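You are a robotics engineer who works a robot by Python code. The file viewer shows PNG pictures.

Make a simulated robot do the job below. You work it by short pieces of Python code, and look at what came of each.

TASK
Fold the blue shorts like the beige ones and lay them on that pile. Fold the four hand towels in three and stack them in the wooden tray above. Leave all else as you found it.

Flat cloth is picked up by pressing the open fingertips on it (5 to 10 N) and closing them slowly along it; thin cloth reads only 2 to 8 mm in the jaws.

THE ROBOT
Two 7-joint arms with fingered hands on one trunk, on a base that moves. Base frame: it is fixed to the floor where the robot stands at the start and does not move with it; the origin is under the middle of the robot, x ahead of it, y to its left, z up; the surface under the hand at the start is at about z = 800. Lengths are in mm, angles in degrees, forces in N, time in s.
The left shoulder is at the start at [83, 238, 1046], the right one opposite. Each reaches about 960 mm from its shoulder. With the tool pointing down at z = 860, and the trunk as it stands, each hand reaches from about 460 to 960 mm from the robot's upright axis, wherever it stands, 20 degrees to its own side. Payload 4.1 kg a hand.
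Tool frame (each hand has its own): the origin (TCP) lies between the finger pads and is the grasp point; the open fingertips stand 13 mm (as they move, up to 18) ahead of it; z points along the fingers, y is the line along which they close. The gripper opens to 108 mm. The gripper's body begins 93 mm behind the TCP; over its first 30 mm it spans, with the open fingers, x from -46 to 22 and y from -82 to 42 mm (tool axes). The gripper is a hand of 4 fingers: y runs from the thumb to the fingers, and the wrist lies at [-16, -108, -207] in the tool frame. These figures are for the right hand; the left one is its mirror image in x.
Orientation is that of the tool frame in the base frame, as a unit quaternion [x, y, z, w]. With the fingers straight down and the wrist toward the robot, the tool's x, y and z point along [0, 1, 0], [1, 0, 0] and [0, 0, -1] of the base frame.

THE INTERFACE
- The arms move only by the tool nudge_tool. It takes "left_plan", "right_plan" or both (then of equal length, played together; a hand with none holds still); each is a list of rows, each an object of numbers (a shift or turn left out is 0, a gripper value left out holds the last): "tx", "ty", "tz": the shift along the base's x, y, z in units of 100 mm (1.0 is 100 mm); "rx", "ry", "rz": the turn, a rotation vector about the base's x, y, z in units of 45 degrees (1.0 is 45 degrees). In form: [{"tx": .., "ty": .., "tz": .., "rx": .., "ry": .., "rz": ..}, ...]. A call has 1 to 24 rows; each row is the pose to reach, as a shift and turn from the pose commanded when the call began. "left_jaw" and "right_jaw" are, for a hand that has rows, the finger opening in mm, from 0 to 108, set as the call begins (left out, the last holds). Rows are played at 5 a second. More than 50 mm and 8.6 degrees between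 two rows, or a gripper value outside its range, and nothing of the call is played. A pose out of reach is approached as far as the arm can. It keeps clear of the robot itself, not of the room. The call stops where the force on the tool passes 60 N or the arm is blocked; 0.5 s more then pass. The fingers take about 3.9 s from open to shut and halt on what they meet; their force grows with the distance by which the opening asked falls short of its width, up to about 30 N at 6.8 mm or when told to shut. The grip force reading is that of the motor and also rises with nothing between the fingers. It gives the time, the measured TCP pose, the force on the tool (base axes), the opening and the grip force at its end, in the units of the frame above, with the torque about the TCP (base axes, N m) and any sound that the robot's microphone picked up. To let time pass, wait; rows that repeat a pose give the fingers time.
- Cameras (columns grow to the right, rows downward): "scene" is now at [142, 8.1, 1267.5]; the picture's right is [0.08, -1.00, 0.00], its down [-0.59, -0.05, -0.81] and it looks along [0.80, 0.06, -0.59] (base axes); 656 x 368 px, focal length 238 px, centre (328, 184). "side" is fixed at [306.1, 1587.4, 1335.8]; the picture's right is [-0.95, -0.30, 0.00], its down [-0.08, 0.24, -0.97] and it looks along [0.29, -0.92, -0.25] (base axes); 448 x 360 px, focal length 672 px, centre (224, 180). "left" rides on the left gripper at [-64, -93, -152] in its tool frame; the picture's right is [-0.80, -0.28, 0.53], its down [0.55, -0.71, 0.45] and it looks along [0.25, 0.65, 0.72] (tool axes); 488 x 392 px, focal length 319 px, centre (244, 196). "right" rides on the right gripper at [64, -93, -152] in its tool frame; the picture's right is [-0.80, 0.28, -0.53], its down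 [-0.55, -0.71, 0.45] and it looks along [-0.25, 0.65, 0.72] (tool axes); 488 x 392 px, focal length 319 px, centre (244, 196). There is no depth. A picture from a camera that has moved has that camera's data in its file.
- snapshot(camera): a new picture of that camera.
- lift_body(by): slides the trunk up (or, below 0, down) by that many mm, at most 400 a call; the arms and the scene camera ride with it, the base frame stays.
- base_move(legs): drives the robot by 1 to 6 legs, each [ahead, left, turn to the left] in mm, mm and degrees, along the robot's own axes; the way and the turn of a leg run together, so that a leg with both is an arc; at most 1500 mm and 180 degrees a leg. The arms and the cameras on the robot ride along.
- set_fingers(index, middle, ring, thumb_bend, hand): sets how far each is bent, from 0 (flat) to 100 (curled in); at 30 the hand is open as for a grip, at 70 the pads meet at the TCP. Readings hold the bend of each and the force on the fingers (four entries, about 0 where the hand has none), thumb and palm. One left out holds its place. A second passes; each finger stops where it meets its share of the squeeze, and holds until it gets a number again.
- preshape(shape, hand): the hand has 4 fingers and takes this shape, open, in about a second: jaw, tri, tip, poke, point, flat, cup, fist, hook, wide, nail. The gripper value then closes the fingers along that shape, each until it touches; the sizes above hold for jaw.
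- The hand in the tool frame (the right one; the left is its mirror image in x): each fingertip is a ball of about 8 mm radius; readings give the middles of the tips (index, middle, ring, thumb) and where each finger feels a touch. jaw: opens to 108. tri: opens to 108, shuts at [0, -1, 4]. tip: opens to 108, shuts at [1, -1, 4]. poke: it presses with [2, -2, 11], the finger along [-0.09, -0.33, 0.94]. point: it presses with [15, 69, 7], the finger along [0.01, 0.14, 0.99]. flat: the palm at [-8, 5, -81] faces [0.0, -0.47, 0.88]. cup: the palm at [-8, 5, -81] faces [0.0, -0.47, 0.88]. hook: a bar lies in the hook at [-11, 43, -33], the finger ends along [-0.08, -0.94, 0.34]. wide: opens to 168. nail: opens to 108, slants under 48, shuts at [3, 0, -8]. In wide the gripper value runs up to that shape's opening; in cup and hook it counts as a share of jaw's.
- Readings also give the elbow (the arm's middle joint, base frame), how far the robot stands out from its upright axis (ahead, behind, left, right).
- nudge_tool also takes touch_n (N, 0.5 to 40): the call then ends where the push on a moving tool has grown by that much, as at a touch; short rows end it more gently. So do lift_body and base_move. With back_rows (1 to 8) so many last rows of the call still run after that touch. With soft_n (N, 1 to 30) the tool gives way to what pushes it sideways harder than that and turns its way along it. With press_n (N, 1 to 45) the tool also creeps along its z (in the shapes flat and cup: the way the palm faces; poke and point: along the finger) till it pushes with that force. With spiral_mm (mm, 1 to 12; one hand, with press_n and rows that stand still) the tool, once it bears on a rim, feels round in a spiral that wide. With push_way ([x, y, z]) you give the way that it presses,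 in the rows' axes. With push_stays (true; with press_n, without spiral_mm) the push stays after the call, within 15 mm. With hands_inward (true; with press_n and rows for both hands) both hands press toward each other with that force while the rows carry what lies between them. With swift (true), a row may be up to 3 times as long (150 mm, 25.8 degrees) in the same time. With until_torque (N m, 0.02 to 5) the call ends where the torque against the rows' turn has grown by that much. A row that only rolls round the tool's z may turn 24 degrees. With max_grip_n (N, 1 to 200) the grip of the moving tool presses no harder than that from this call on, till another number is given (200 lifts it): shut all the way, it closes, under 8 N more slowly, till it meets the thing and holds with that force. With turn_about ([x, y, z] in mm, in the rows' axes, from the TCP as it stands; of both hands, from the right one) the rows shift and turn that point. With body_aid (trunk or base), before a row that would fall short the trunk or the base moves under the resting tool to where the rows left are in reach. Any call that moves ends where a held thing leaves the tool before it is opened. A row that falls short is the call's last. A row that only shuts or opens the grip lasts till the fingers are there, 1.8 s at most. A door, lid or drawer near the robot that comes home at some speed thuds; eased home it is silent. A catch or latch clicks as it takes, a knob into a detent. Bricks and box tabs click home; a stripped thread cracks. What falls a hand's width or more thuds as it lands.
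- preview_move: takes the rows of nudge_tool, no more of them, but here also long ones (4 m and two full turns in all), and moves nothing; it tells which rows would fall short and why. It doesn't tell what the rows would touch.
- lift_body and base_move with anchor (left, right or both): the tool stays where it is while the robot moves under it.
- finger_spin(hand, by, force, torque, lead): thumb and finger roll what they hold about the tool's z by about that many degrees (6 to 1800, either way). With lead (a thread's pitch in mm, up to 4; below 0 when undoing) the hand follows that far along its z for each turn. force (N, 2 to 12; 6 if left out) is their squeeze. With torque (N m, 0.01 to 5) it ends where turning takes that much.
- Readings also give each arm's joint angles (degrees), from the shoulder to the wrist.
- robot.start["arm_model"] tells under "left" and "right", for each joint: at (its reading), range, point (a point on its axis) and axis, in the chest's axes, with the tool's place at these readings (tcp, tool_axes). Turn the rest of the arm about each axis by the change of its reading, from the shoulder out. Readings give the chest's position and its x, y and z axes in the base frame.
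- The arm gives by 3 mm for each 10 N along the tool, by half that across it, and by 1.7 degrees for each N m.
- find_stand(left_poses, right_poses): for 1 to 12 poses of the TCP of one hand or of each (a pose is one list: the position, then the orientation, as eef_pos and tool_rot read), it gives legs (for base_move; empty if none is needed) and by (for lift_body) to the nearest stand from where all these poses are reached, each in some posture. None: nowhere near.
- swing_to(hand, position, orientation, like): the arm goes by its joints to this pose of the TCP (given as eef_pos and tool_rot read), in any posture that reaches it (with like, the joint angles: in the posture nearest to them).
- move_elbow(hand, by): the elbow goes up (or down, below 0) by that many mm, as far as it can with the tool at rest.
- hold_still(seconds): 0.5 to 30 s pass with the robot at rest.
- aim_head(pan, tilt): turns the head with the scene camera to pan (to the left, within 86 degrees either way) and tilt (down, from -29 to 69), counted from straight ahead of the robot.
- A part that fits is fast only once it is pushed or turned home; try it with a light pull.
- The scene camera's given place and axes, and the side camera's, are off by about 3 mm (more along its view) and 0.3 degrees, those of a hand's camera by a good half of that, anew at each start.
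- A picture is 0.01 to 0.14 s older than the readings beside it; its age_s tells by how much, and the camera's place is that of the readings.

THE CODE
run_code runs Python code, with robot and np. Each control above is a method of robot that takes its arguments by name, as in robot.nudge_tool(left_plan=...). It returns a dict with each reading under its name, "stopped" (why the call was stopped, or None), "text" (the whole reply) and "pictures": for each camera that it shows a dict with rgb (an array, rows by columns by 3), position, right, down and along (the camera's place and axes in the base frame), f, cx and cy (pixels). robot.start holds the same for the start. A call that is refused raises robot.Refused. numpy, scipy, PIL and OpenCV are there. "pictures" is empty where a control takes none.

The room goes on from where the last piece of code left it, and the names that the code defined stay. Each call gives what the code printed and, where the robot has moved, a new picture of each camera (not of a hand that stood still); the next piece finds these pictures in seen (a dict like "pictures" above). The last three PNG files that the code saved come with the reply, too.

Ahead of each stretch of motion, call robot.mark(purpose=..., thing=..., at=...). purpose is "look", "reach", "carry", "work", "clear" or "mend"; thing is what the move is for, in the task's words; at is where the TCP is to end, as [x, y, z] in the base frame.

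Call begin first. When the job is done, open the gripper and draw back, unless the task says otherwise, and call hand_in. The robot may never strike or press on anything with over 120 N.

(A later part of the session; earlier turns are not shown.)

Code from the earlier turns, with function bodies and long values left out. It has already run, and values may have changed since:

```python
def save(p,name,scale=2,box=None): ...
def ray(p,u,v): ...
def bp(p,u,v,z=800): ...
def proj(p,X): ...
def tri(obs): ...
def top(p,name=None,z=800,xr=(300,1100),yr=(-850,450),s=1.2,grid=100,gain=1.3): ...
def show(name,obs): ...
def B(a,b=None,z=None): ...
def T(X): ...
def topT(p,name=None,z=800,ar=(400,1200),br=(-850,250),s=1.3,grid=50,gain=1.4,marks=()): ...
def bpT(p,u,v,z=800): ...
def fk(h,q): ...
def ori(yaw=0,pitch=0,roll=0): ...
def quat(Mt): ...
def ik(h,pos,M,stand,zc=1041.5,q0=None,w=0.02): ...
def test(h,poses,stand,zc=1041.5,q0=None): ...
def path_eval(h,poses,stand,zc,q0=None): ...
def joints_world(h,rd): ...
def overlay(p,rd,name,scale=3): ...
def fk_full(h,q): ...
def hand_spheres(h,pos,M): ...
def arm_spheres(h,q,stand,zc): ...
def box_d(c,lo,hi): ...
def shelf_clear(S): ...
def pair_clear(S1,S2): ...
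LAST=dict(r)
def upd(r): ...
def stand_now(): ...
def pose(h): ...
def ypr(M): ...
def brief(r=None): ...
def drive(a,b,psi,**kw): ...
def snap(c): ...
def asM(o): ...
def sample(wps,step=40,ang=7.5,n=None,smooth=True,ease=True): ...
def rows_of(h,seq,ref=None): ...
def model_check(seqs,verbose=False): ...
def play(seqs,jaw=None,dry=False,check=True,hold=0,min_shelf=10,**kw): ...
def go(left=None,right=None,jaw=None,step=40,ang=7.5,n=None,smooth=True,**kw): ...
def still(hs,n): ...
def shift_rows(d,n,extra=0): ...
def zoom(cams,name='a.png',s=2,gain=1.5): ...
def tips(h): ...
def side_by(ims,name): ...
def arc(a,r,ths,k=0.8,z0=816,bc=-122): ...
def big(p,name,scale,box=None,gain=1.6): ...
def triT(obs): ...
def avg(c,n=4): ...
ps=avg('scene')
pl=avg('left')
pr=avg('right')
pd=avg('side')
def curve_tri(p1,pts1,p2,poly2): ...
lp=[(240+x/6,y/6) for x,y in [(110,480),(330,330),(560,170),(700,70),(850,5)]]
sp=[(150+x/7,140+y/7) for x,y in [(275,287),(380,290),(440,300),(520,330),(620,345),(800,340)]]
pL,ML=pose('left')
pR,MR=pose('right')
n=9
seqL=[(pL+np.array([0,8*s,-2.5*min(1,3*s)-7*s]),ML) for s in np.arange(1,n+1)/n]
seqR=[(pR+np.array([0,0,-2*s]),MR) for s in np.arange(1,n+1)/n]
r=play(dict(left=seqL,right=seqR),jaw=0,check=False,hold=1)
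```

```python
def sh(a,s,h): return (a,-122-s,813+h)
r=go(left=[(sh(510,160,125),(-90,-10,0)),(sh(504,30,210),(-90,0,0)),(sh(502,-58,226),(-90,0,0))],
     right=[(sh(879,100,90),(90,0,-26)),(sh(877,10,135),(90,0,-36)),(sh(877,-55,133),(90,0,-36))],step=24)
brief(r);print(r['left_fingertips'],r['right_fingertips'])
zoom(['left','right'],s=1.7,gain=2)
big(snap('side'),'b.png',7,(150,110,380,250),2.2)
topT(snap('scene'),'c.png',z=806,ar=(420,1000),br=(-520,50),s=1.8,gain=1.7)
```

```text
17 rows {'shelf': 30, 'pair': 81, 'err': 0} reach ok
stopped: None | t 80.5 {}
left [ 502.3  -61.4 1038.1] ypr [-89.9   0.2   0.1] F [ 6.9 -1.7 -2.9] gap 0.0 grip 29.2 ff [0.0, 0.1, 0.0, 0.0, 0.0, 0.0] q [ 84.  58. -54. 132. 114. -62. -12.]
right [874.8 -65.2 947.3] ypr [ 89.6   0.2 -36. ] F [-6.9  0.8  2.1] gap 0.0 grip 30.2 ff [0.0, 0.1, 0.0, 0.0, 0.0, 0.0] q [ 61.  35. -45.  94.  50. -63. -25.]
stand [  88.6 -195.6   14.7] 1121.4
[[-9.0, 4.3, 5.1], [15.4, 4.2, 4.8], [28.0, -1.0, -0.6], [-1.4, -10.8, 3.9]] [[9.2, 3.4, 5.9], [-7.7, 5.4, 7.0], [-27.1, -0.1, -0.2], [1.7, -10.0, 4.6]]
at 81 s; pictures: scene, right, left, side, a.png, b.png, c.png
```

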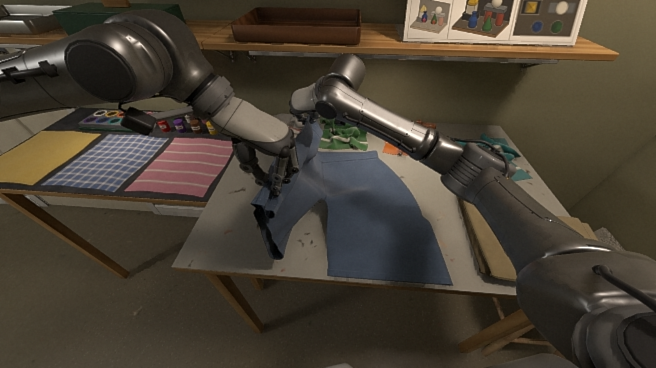

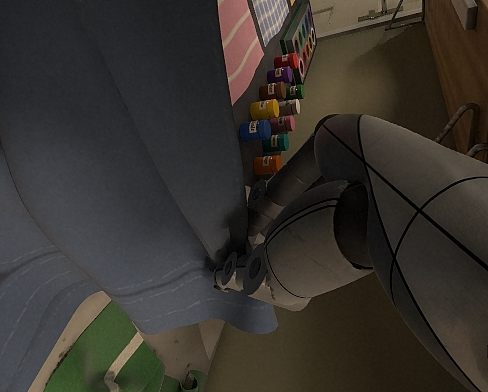

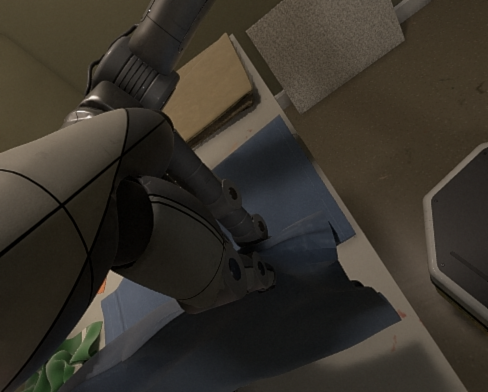

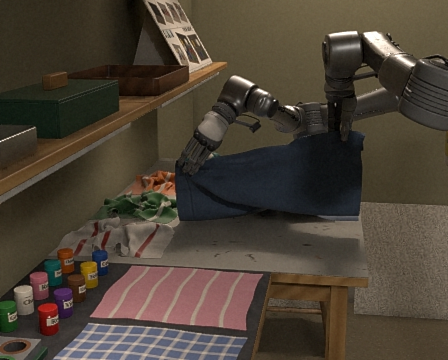

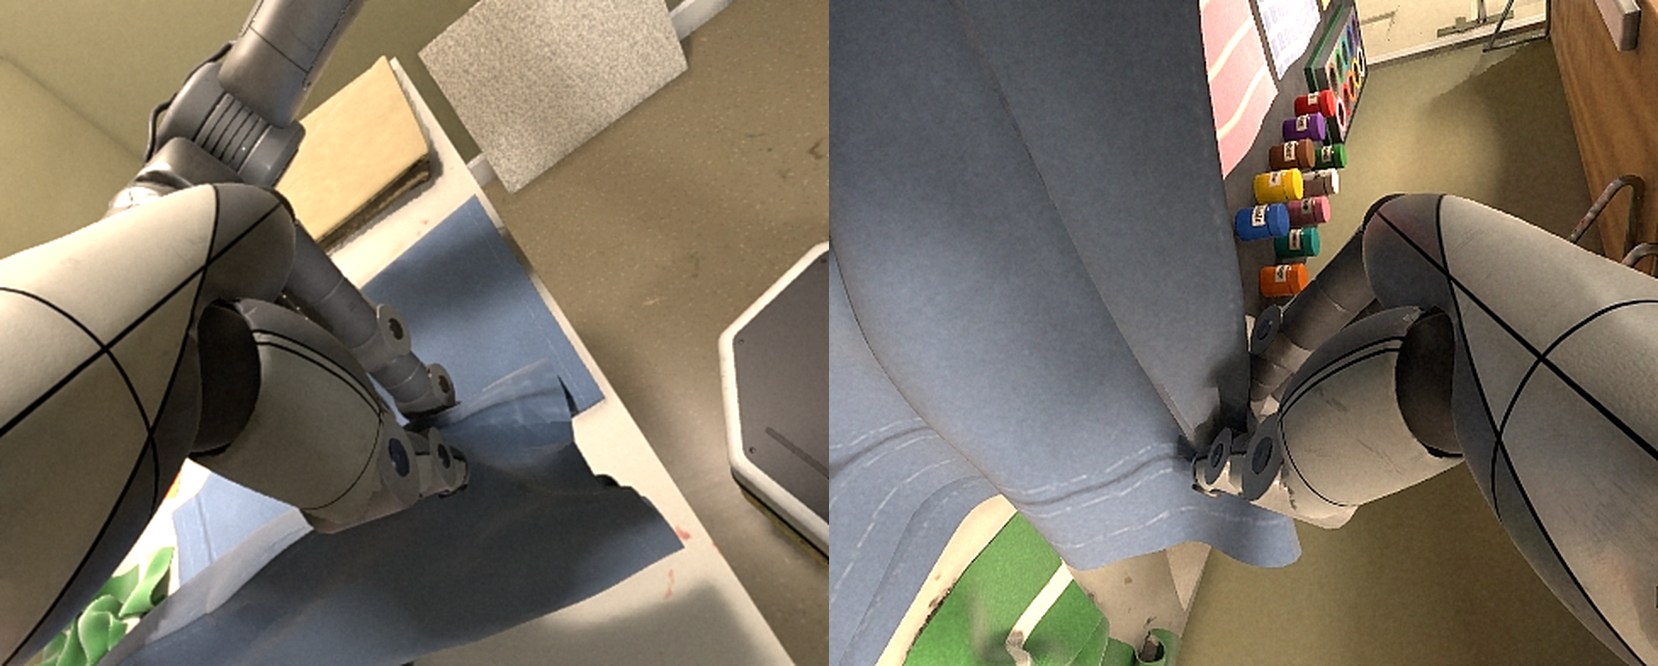

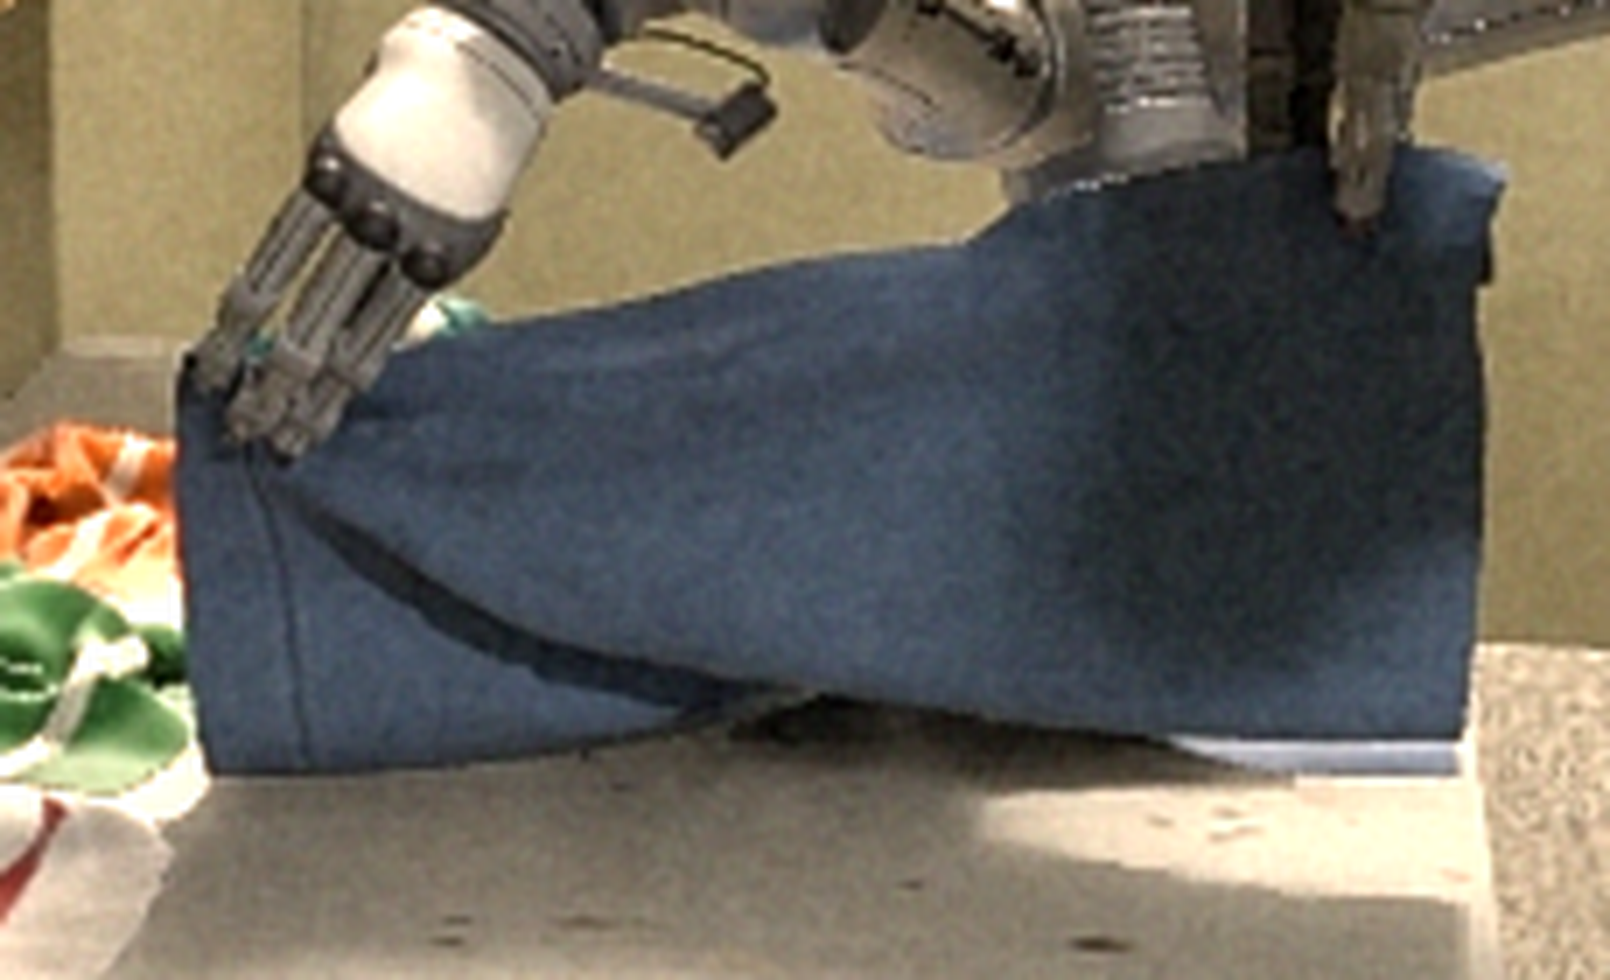

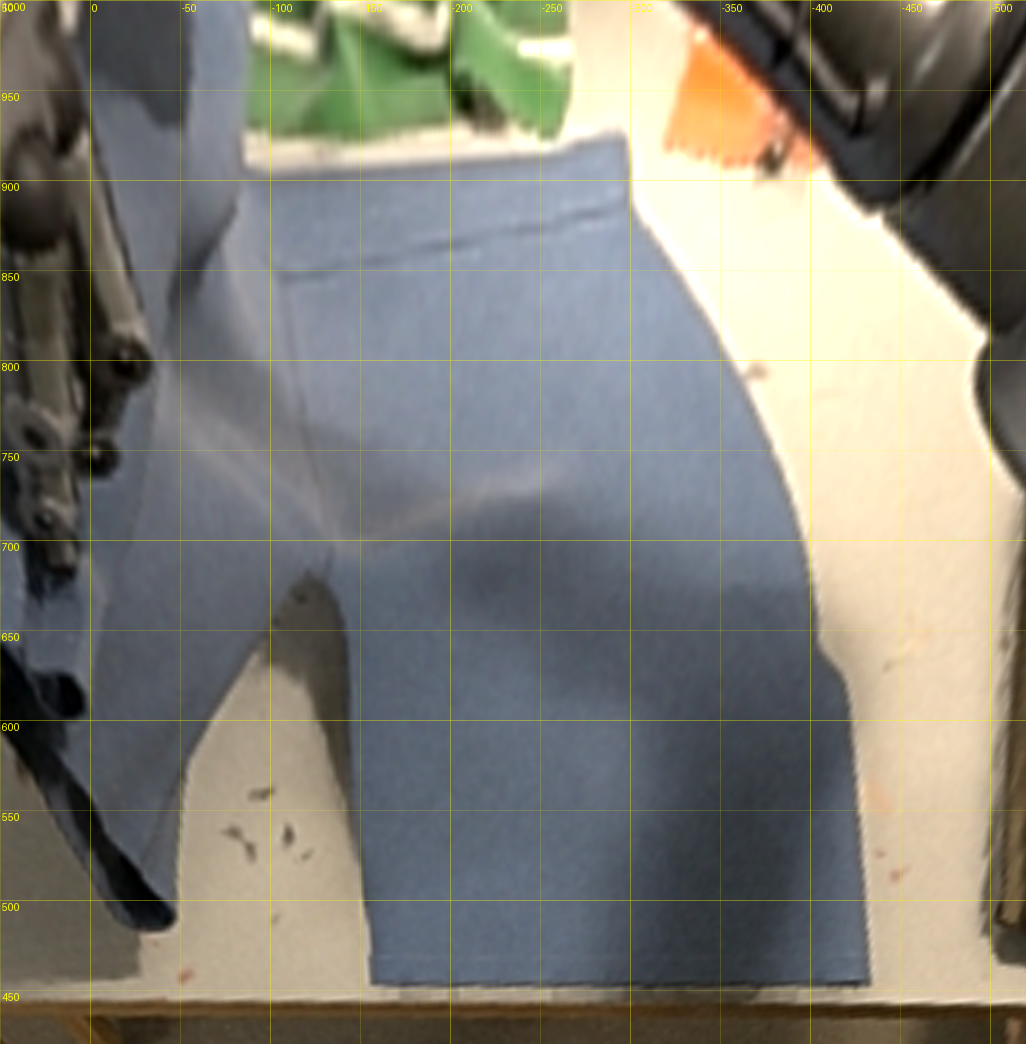

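```python
robot.mark(purpose="work",thing="blue shorts",at=B(516,-374,832).tolist())
r=go(left=[((509,-130,1040),(-90,0,0)),((510,-195,1018),(-90,-5,0)),((513,-290,925),(-90,-15,0)),((516,-374,832),(-90,-25,0))],
     right=[((877,-100,956),(90,0,-36)),((878,-150,950),(90,5,-36)),((879,-210,892),(90,18,-24)),((880,-264,832),(90,32,-13))],step=22)
brief(r);print(r['left_fingertips'],r['right_fingertips'])
zoom(['left','right'],s=1.7,gain=2.2)
big(snap('side'),'b.png',7,(150,140,380,250),2)
topT(snap('scene'),'c.png',z=812,ar=(420,1000),br=(-520,50),s=1.8,gain=1.7)
```

```text
19 rows {'shelf': 40, 'pair': 29, 'err': 0} reach ok
stopped: None | t 85.7 {}
left [ 516.  -376.   832.6] ypr [-90.1 -25.7  -0.1] F [ 0.6 -1.4 -0.7] gap 0.0 grip 29.8 ff [0.0, 0.1, 0.0, 0.0, 0.1, 0.0] q [102.  -4. -88.  93.  91. -61.  12.]
right [ 882.5 -266.2  831.6] ypr [ 90.2  32.3 -13.2] F [-0.3  0.   0.9] gap 0.0 grip 29.8 ff [0.0, 0.0, 0.1, 0.0, 0.0, 0.1] q [ 43.  44. -19.  69. 112. -68. -80.]
stand [  88.6 -195.6   14.7] 1121.7
[[-9.0, 4.3, 5.1], [14.3, 3.0, 3.7], [28.0, -1.0, -0.6], [-1.4, -10.8, 3.9]] [[9.2, 3.4, 5.9], [-7.7, 5.4, 7.0], [-27.1, -0.1, -0.2], [1.7, -10.0, 4.6]]
at 86 s; pictures: scene, right, left, side, a.png, b.png, c.png
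```

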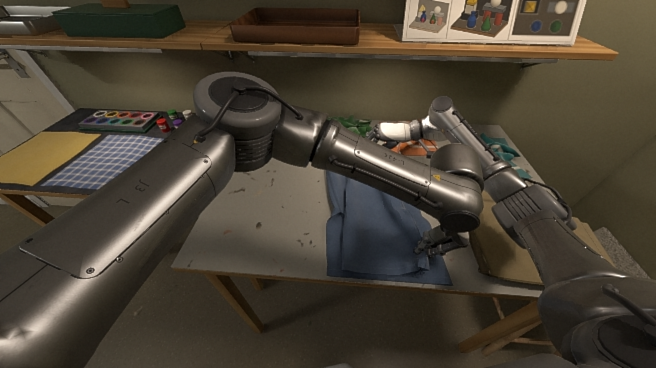

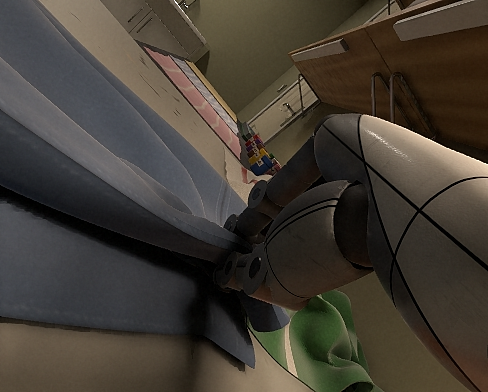

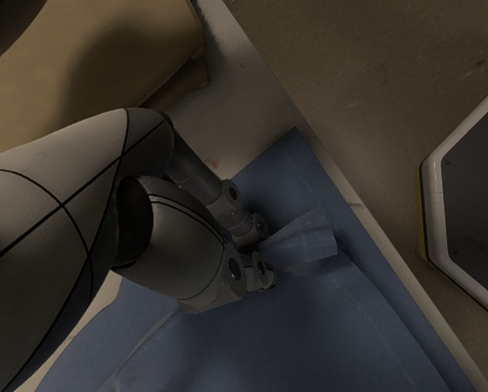

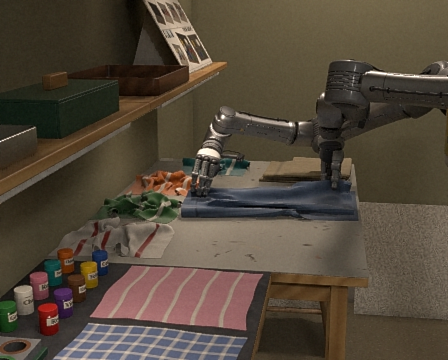

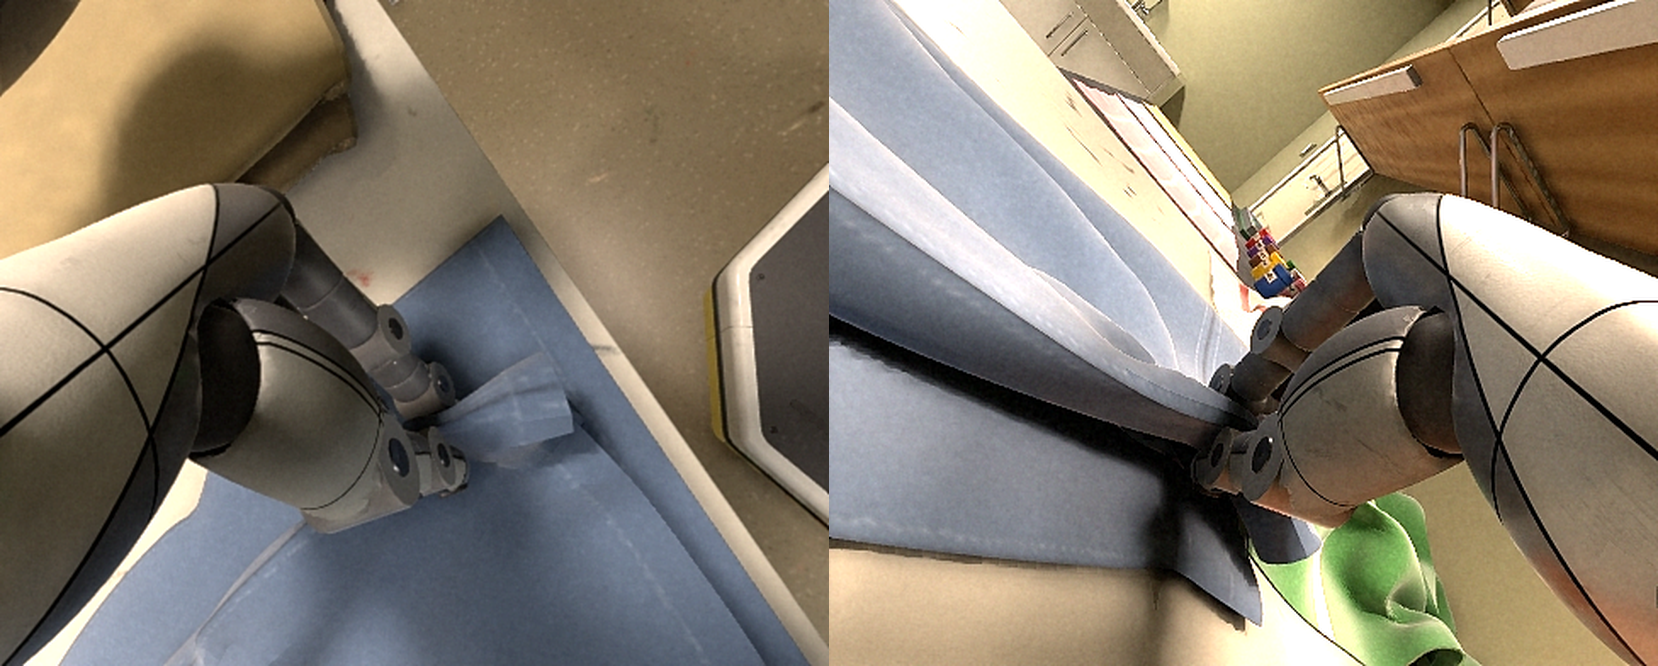

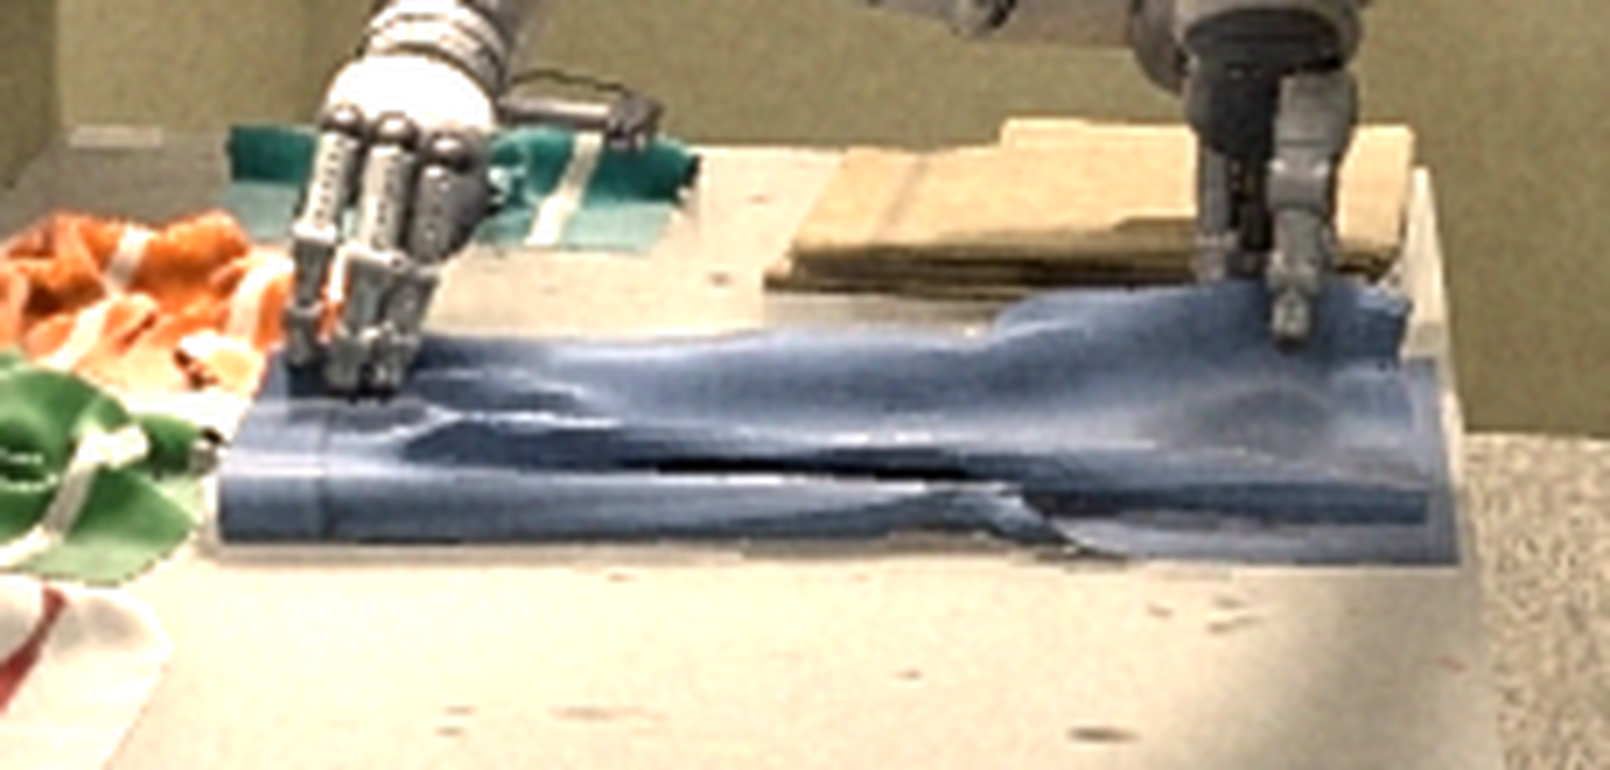

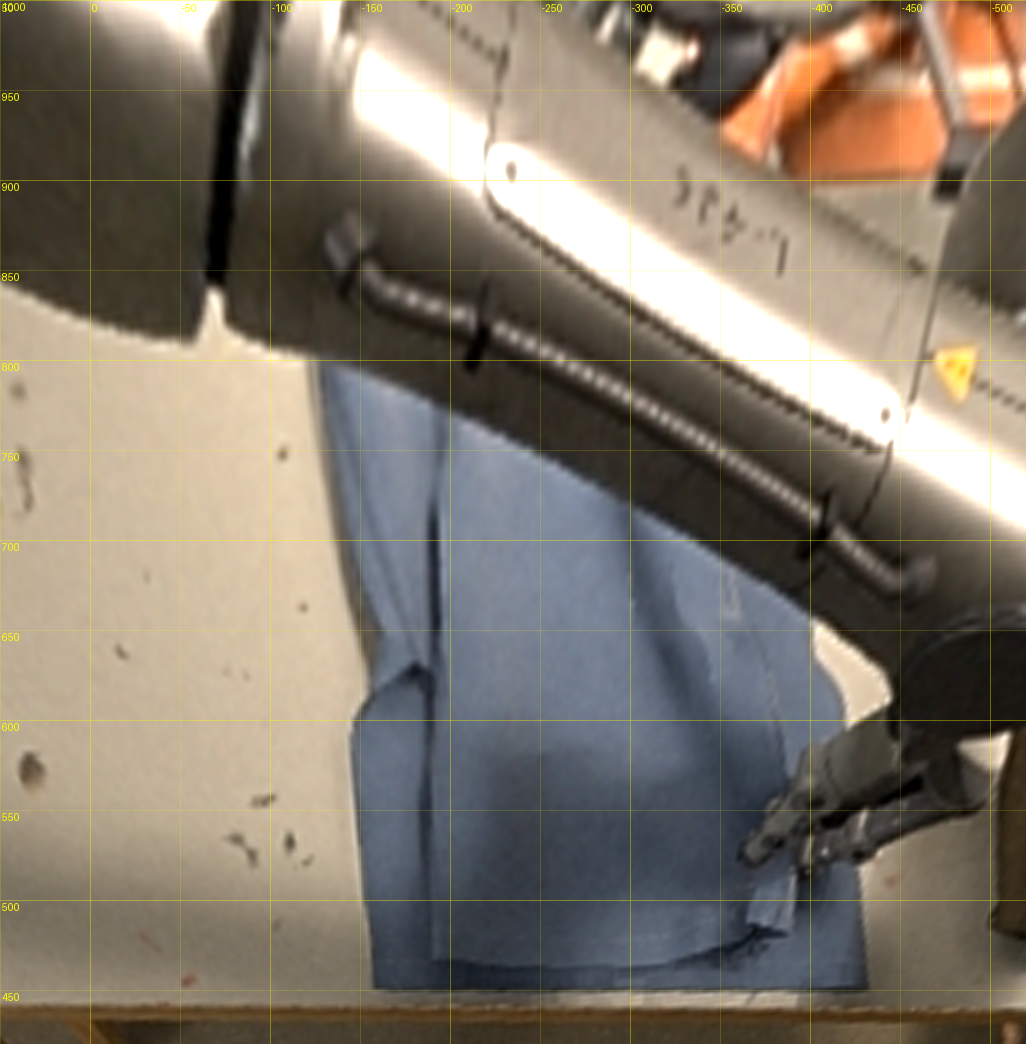

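```python
robot.mark(purpose="clear",thing="blue shorts",at=B(640,-60,930).tolist())
r=go(left=[((516,-384,829),None),((516,-398,828),None),((516,-425,832),(-90,-18,0)),((520,-420,880),(-88,-10,0))],
     right=[((882,-273,829),None),((882,-288,828),None),((882,-315,832),(90,25,-13)),((868,-330,880),(88,12,-18))],jaw=40,step=12)
brief(r)
r=go(left=[((560,-250,925),(-60,0,0)),((680,-90,920),(-28,0,0))],right=[((820,-370,915),(62,5,-10)),((740,-380,920),(28,0,0))],jaw=60)
brief(r)
ps=avg('scene',2);pl=snap('left');pr=snap('right');pd=snap('side')
kw=dict(z=815,ar=(420,1000),br=(-480,-80),s=1.6,gain=1.8)
side_by([topT(ps,**kw),topT(pl,**kw),topT(pr,**kw)],'c.png')
zoom(['left','right'],s=1.7,gain=2)
big(pd,'b.png',7,(150,140,380,250),2)
```

```text
9 rows {'shelf': 42, 'pair': 23, 'err': 0} reach ok
stopped: None | t 88.2 {}
left [ 519.6 -419.6  879.7] ypr [-88.   -9.9   0. ] F [ 0.2 -0.2 -0.6] gap 39.9 grip 0.0 ff [0.1, 0.1, 0.0, 0.0, 0.1, 0.0] q [103.   1. -85.  97.  87. -48.  17.]
right [ 867.7 -329.6  878.7] ypr [ 87.6  11.7 -18. ] F [-0.2  0.6  1.2] gap 42.0 grip 0.0 ff [0.0, 0.0, 0.0, 0.0, 0.0, 0.0] q [ 42.  58. -26.  92.  95. -62. -56.]
stand [  88.6 -195.6   14.7] 1121.7
10 rows {'shelf': 54, 'pair': 115, 'err': 0} reach ok
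stopped: None | t 90.7 {}
left [679.9 -90.  919.5] ypr [-28.2   0.2  -0.1] F [ 1.   0.9 -1.9] gap 58.4 grip 0.0 ff [0.0, 0.0, 0.0, 0.1, 0.1, 0.0] q [ 88.  44. -86. 118.  55. -55.  63.]
right [ 740.3 -380.4  919.8] ypr [28.1  0.3 -0. ] F [ 0.7  1.2 -0.3] gap 58.8 grip 0.0 ff [0.0, 0.0, 0.0, 0.0, 0.0, 0.0] q [ 30.  73. -25. 129.  58. -72.  42.]
stand [  88.6 -195.6   14.7] 1121.8
at 91 s; pictures: scene, right, left, side, c.png, a.png, b.png
```

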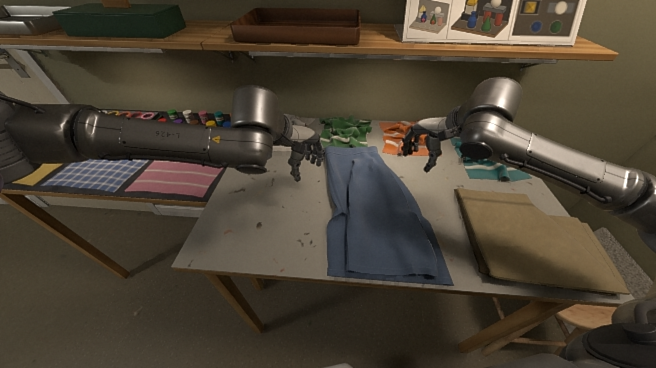

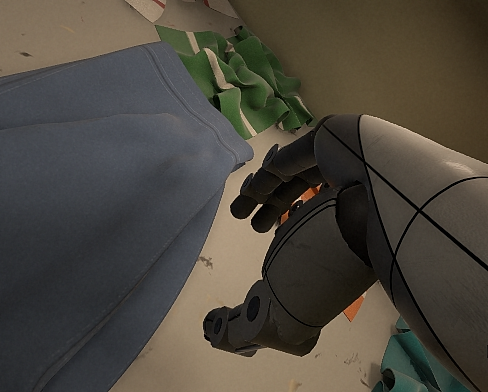

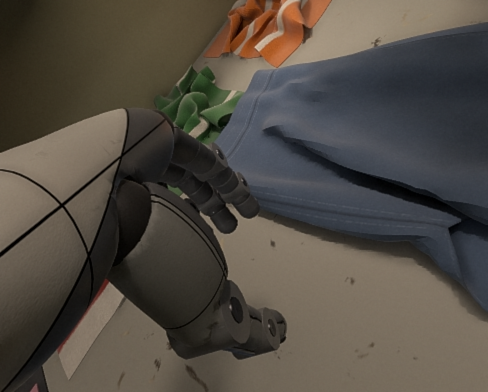

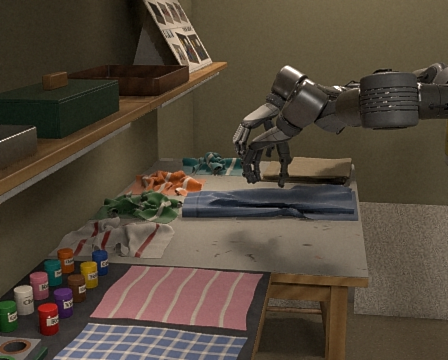

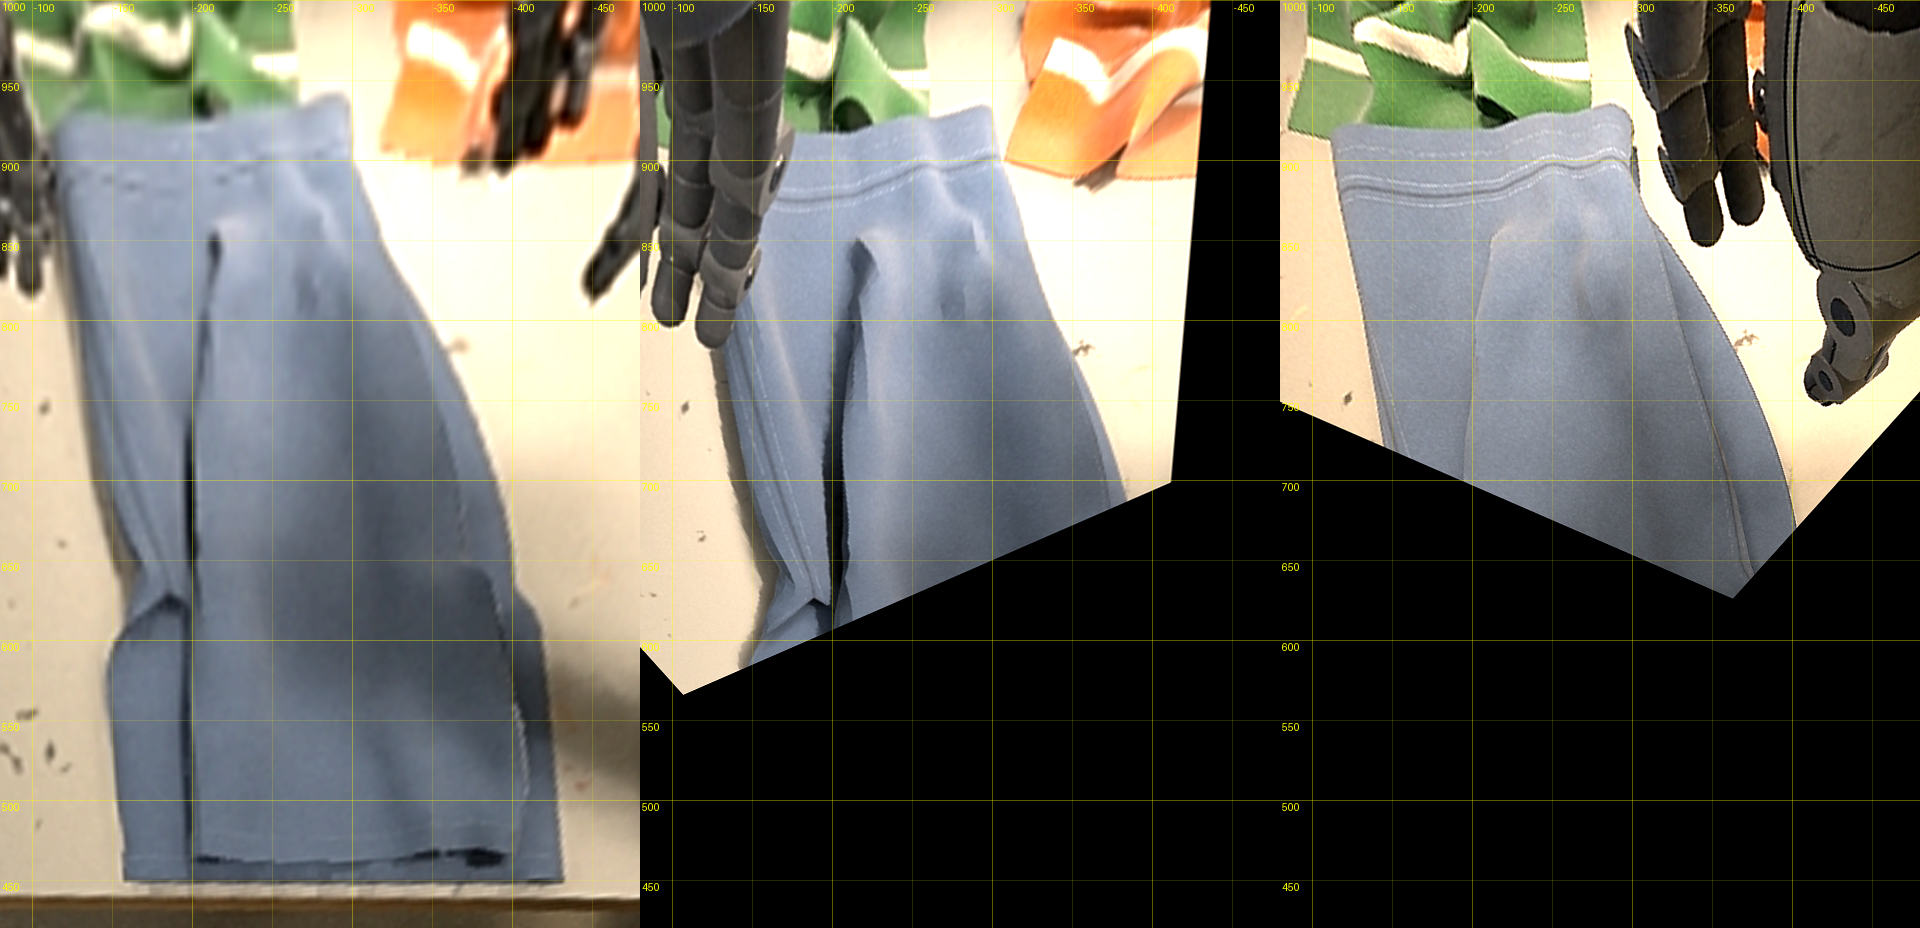

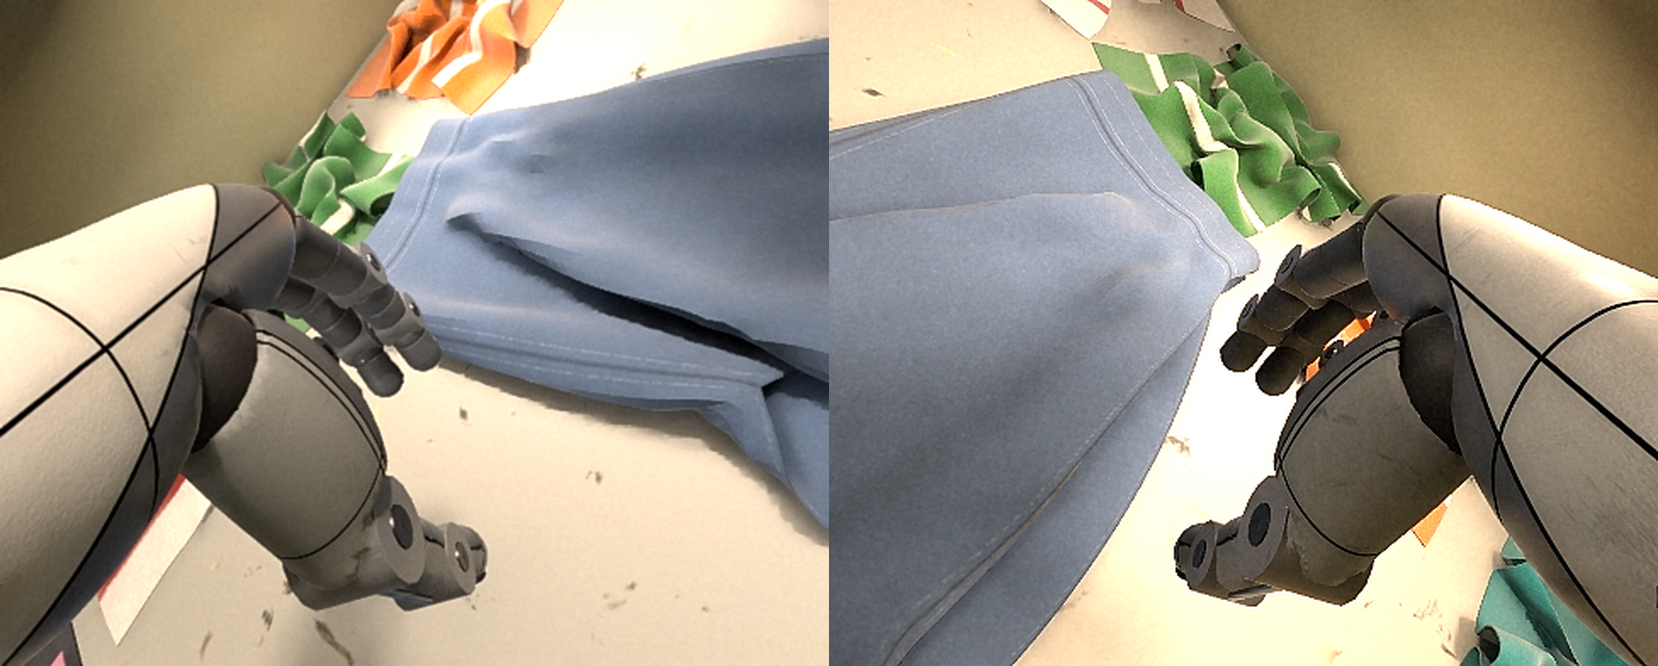

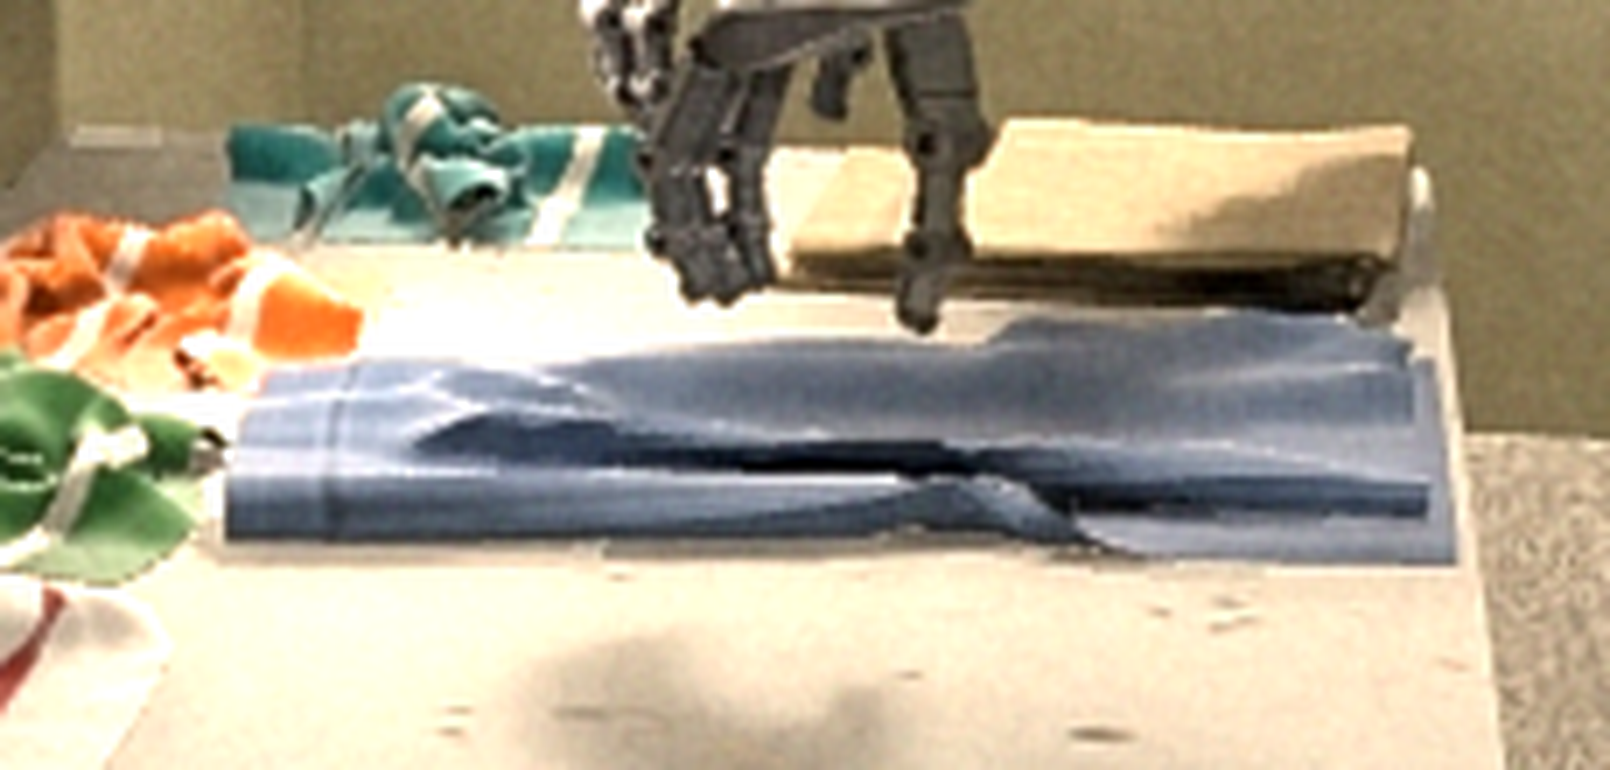

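```python
ps=avg('scene',8);pd=avg('side',8)
big(ps,'a.png',8,(445,170,645,305),1.9)
topT(ps,'b.png',z=830,ar=(420,800),br=(-850,-470),s=3,grid=20,gain=1.7)
big(pd,'c.png',14,(250,150,365,195),1.6)
st,zc=stand_now()
test('left',[((888,-140,820),(-22,0,0)),((800,-140,1000),(-22,15,0)),((680,-140,1310),(-22,35,0))],st,zc,LAST['left_joint angles'])
test('right',[((905,-280,820),(18,0,0)),((800,-280,1000),(18,15,0)),((680,-280,1310),(18,35,0))],st,zc,LAST['right_joint angles'])
for st2,zc2 in [((0,-590,0),1121),((0,-590,0),1250),((-40,-500,0),1180)]:
    print(st2,zc2)
    test('left',[((680,-535,1310),(-22,35,0)),((560,-535,1190),(-22,20,0)),((460,-535,1090),(-22,10,0)),((600,-535,960),(-22,0,0)),((705,-535,850),(-22,-15,0))],st2,zc2,LAST['left_joint angles'])
    test('right',[((680,-675,1310),(18,35,0)),((560,-675,1190),(18,20,0)),((460,-675,1090),(18,10,0)),((600,-675,960),(18,0,0)),((705,-675,850),(18,-15,0))],st2,zc2,LAST['right_joint angles'])
```

```text
left (888, -140, 820) (-22, 0, 0) err 0 [ 84.   8. -85.  51.  72. -43.  32.] elbow [ 494.   73. 1084.] wrist [ 794.  -84. 1027.]
left (800, -140, 1000) (-22, 15, 0) err 0 [ 83.  30. -72.  98.  45. -57.  59.] elbow [ 464.  211. 1128.] wrist [ 659.  -66. 1172.]
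left (680, -140, 1310) (-22, 35, 0) err 0 [101.  45. -55. 117.  52. -70.  69.] elbow [ 414.  254. 1274.] wrist [ 494.  -47. 1417.]
right (905, -280, 820) (18, 0, 0) err 0 [ 48.  46. -43.  88.  41. -68.  40.] elbow [ 549. -547.  973.] wrist [ 807. -329. 1027.]
right (800, -280, 1000) (18, 15, 0) err 0 [ 45.  57. -32. 124.  37. -83.  55.] elbow [ 526. -616. 1010.] wrist [ 655. -344. 1172.]
right (680, -280, 1310) (18, 35, 0) err 0 [  75.   65.  -18.  136.   55. -104.   64.] elbow [ 557. -601. 1184.] wrist [ 488. -360. 1417.]
(0, -590, 0) 1121
left (680, -535, 1310) (-22, 35, 0) err 0 [105.  62. -69. 113.  54. -59.  70.] elbow [ 365. -145. 1305.] wrist [ 494. -442. 1417.]
left (560, -535, 1190) (-22, 20, 0) err 0 [104.  67. -71. 136.  62. -70.  81.] elbow [ 345. -121. 1302.] wrist [ 406. -455. 1347.]
left (460, -535, 1090) (-22, 10, 0) err 46 [  73.   40.  -35.  141.   65. -112.   75.] elbow [ 440. -210. 1101.] wrist [ 383. -484. 1299.]
left (600, -535, 960) (-22, 0, 0) err 0 [ 60.  40. -48. 124.  48. -93.  59.] elbow [ 411. -186. 1019.] wrist [ 506. -479. 1167.]
left (705, -535, 850) (-22, -15, 0) err 0 [ 64.  30. -54.  88.  55. -84.  40.] elbow [ 435. -255. 1009.] wrist [ 664. -501. 1078.]
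right (680, -675, 1310) (18, 35, 0) err 0 [ 83.  46. -34. 113.  45. -86.  53.] elbow [ 431. -993. 1178.] wrist [ 488. -755. 1417.]
right (560, -675, 1190) (18, 20, 0) err 0 [  77.   50.  -34.  136.   57. -101.   69.] elbow [  416. -1024.  1150.] wrist [ 401. -744. 1347.]
right (460, -675, 1090) (18, 10, 0) err 54 [  73.   44.  -34.  141.   68. -112.   76.] elbow [ 429. -998. 1110.] wrist [ 388. -717. 1305.]
right (600, -675, 960) (18, 0, 0) err 0 [ 60.  44. -47. 126.  48. -94.  61.] elbow [  400. -1018.  1023.] wrist [ 502. -724. 1167.]
right (705, -675, 850) (18, -15, 0) err 0 [ 63.  33. -53.  90.  55. -85.  43.] elbow [ 428. -948. 1009.] wrist [ 662. -706. 1078.]
(0, -590, 0) 1250
left (680, -535, 1310) (-22, 35, 0) err 0 [ 89.  61. -70. 122.  34. -60.  79.] elbow [ 384. -126. 1350.] wrist [ 494. -442. 1417.]
left (560, -535, 1190) (-22, 20, 0) err 0 [ 68.  52. -53. 141.  38. -88.  74.] elbow [ 399. -137. 1225.] wrist [ 406. -455. 1347.]
left (460, -535, 1090) (-22, 10, 0) err 54 [  44.   24.  -41.  141.   25. -112.   53.] elbow [ 364. -255. 1016.] wrist [ 389. -484. 1266.]
left (600, -535, 960) (-22, 0, 0) err 0 [ 39.  26. -42. 118.  26. -92.  43.] elbow [ 340. -233. 1000.] wrist [ 506. -479. 1167.]
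left (705, -535, 850) (-22, -15, 0) err 0 [ 50.  18. -45.  77.  37. -80.  29.] elbow [ 390. -302. 1033.] wrist [ 664. -501. 1078.]
right (680, -675, 1310) (18, 35, 0) err 0 [ 67.  44. -36. 122.  31. -82.  56.] elbow [  418. -1010.  1203.] wrist [ 488. -755. 1417.]
right (560, -675, 1190) (18, 20, 0) err 0 [  54.   35.  -33.  141.   32. -107.   57.] elbow [ 399. -982. 1103.] wrist [ 401. -744. 1347.]
right (460, -675, 1090) (18, 10, 0) err 64 [  42.   27.  -39.  141.   26. -112.   53.] elbow [ 357. -947. 1017.] wrist [ 397. -717. 1265.]
right (600, -675, 960) (18, 0, 0) err 0 [ 38.  28. -41. 120.  26. -93.  45.] elbow [ 331. -966.  999.] wrist [ 502. -724. 1167.]
right (705, -675, 850) (18, -15, 0) err 0 [ 48.  20. -43.  80.  36. -81.  31.] elbow [ 383. -898. 1029.] wrist [ 662. -706. 1078.]
(-40, -500, 0) 1180
left (680, -535, 1310) (-22, 35, 0) err 0 [102.  48. -73. 106.  42. -60.  76.] elbow [ 382. -130. 1332.] wrist [ 494. -442. 1417.]
left (560, -535, 1190) (-22, 20, 0) err 0 [100.  50. -76. 127.  49. -73.  87.] elbow [ 379. -115. 1322.] wrist [ 406. -455. 1347.]
left (460, -535, 1090) (-22, 10, 0) err 0 [ 96.  46. -80. 141.  49. -82. 100.] elbow [ 394. -130. 1293.] wrist [ 334. -467. 1275.]
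left (600, -535, 960) (-22, 0, 0) err 0 [ 86.  39. -87. 111.  50. -64.  80.] elbow [ 414. -153. 1215.] wrist [ 506. -479. 1167.]
left (705, -535, 850) (-22, -15, 0) err 0 [ 81.  20. -85.  67.  72. -59.  46.] elbow [ 428. -260. 1143.] wrist [ 664. -501. 1078.]
right (680, -675, 1310) (18, 35, 0) err 0 [ 71.  54. -30. 112.  46. -74.  45.] elbow [ 354. -966. 1183.] wrist [ 488. -755. 1417.]
right (560, -675, 1190) (18, 20, 0) err 0 [ 61.  61. -30. 135.  54. -87.  57.] elbow [  310. -1013.  1155.] wrist [ 401. -744. 1347.]
right (460, -675, 1090) (18, 10, 0) err 45 [  47.   41.  -16.  141.   53. -112.   50.] elbow [ 322. -943. 1021.] wrist [ 383. -737. 1288.]
right (600, -675, 960) (18, 0, 0) err 0 [ 41.  38. -29. 119.  40. -94.  37.] elbow [ 303. -929.  979.] wrist [ 502. -724. 1167.]
right (705, -675, 850) (18, -15, 0) err 0 [ 53.  28. -37.  78.  45. -84.  23.] elbow [ 360. -851. 1004.] wrist [ 662. -706. 1078.]
at 91 s; pictures: a.png, b.png, c.png
```

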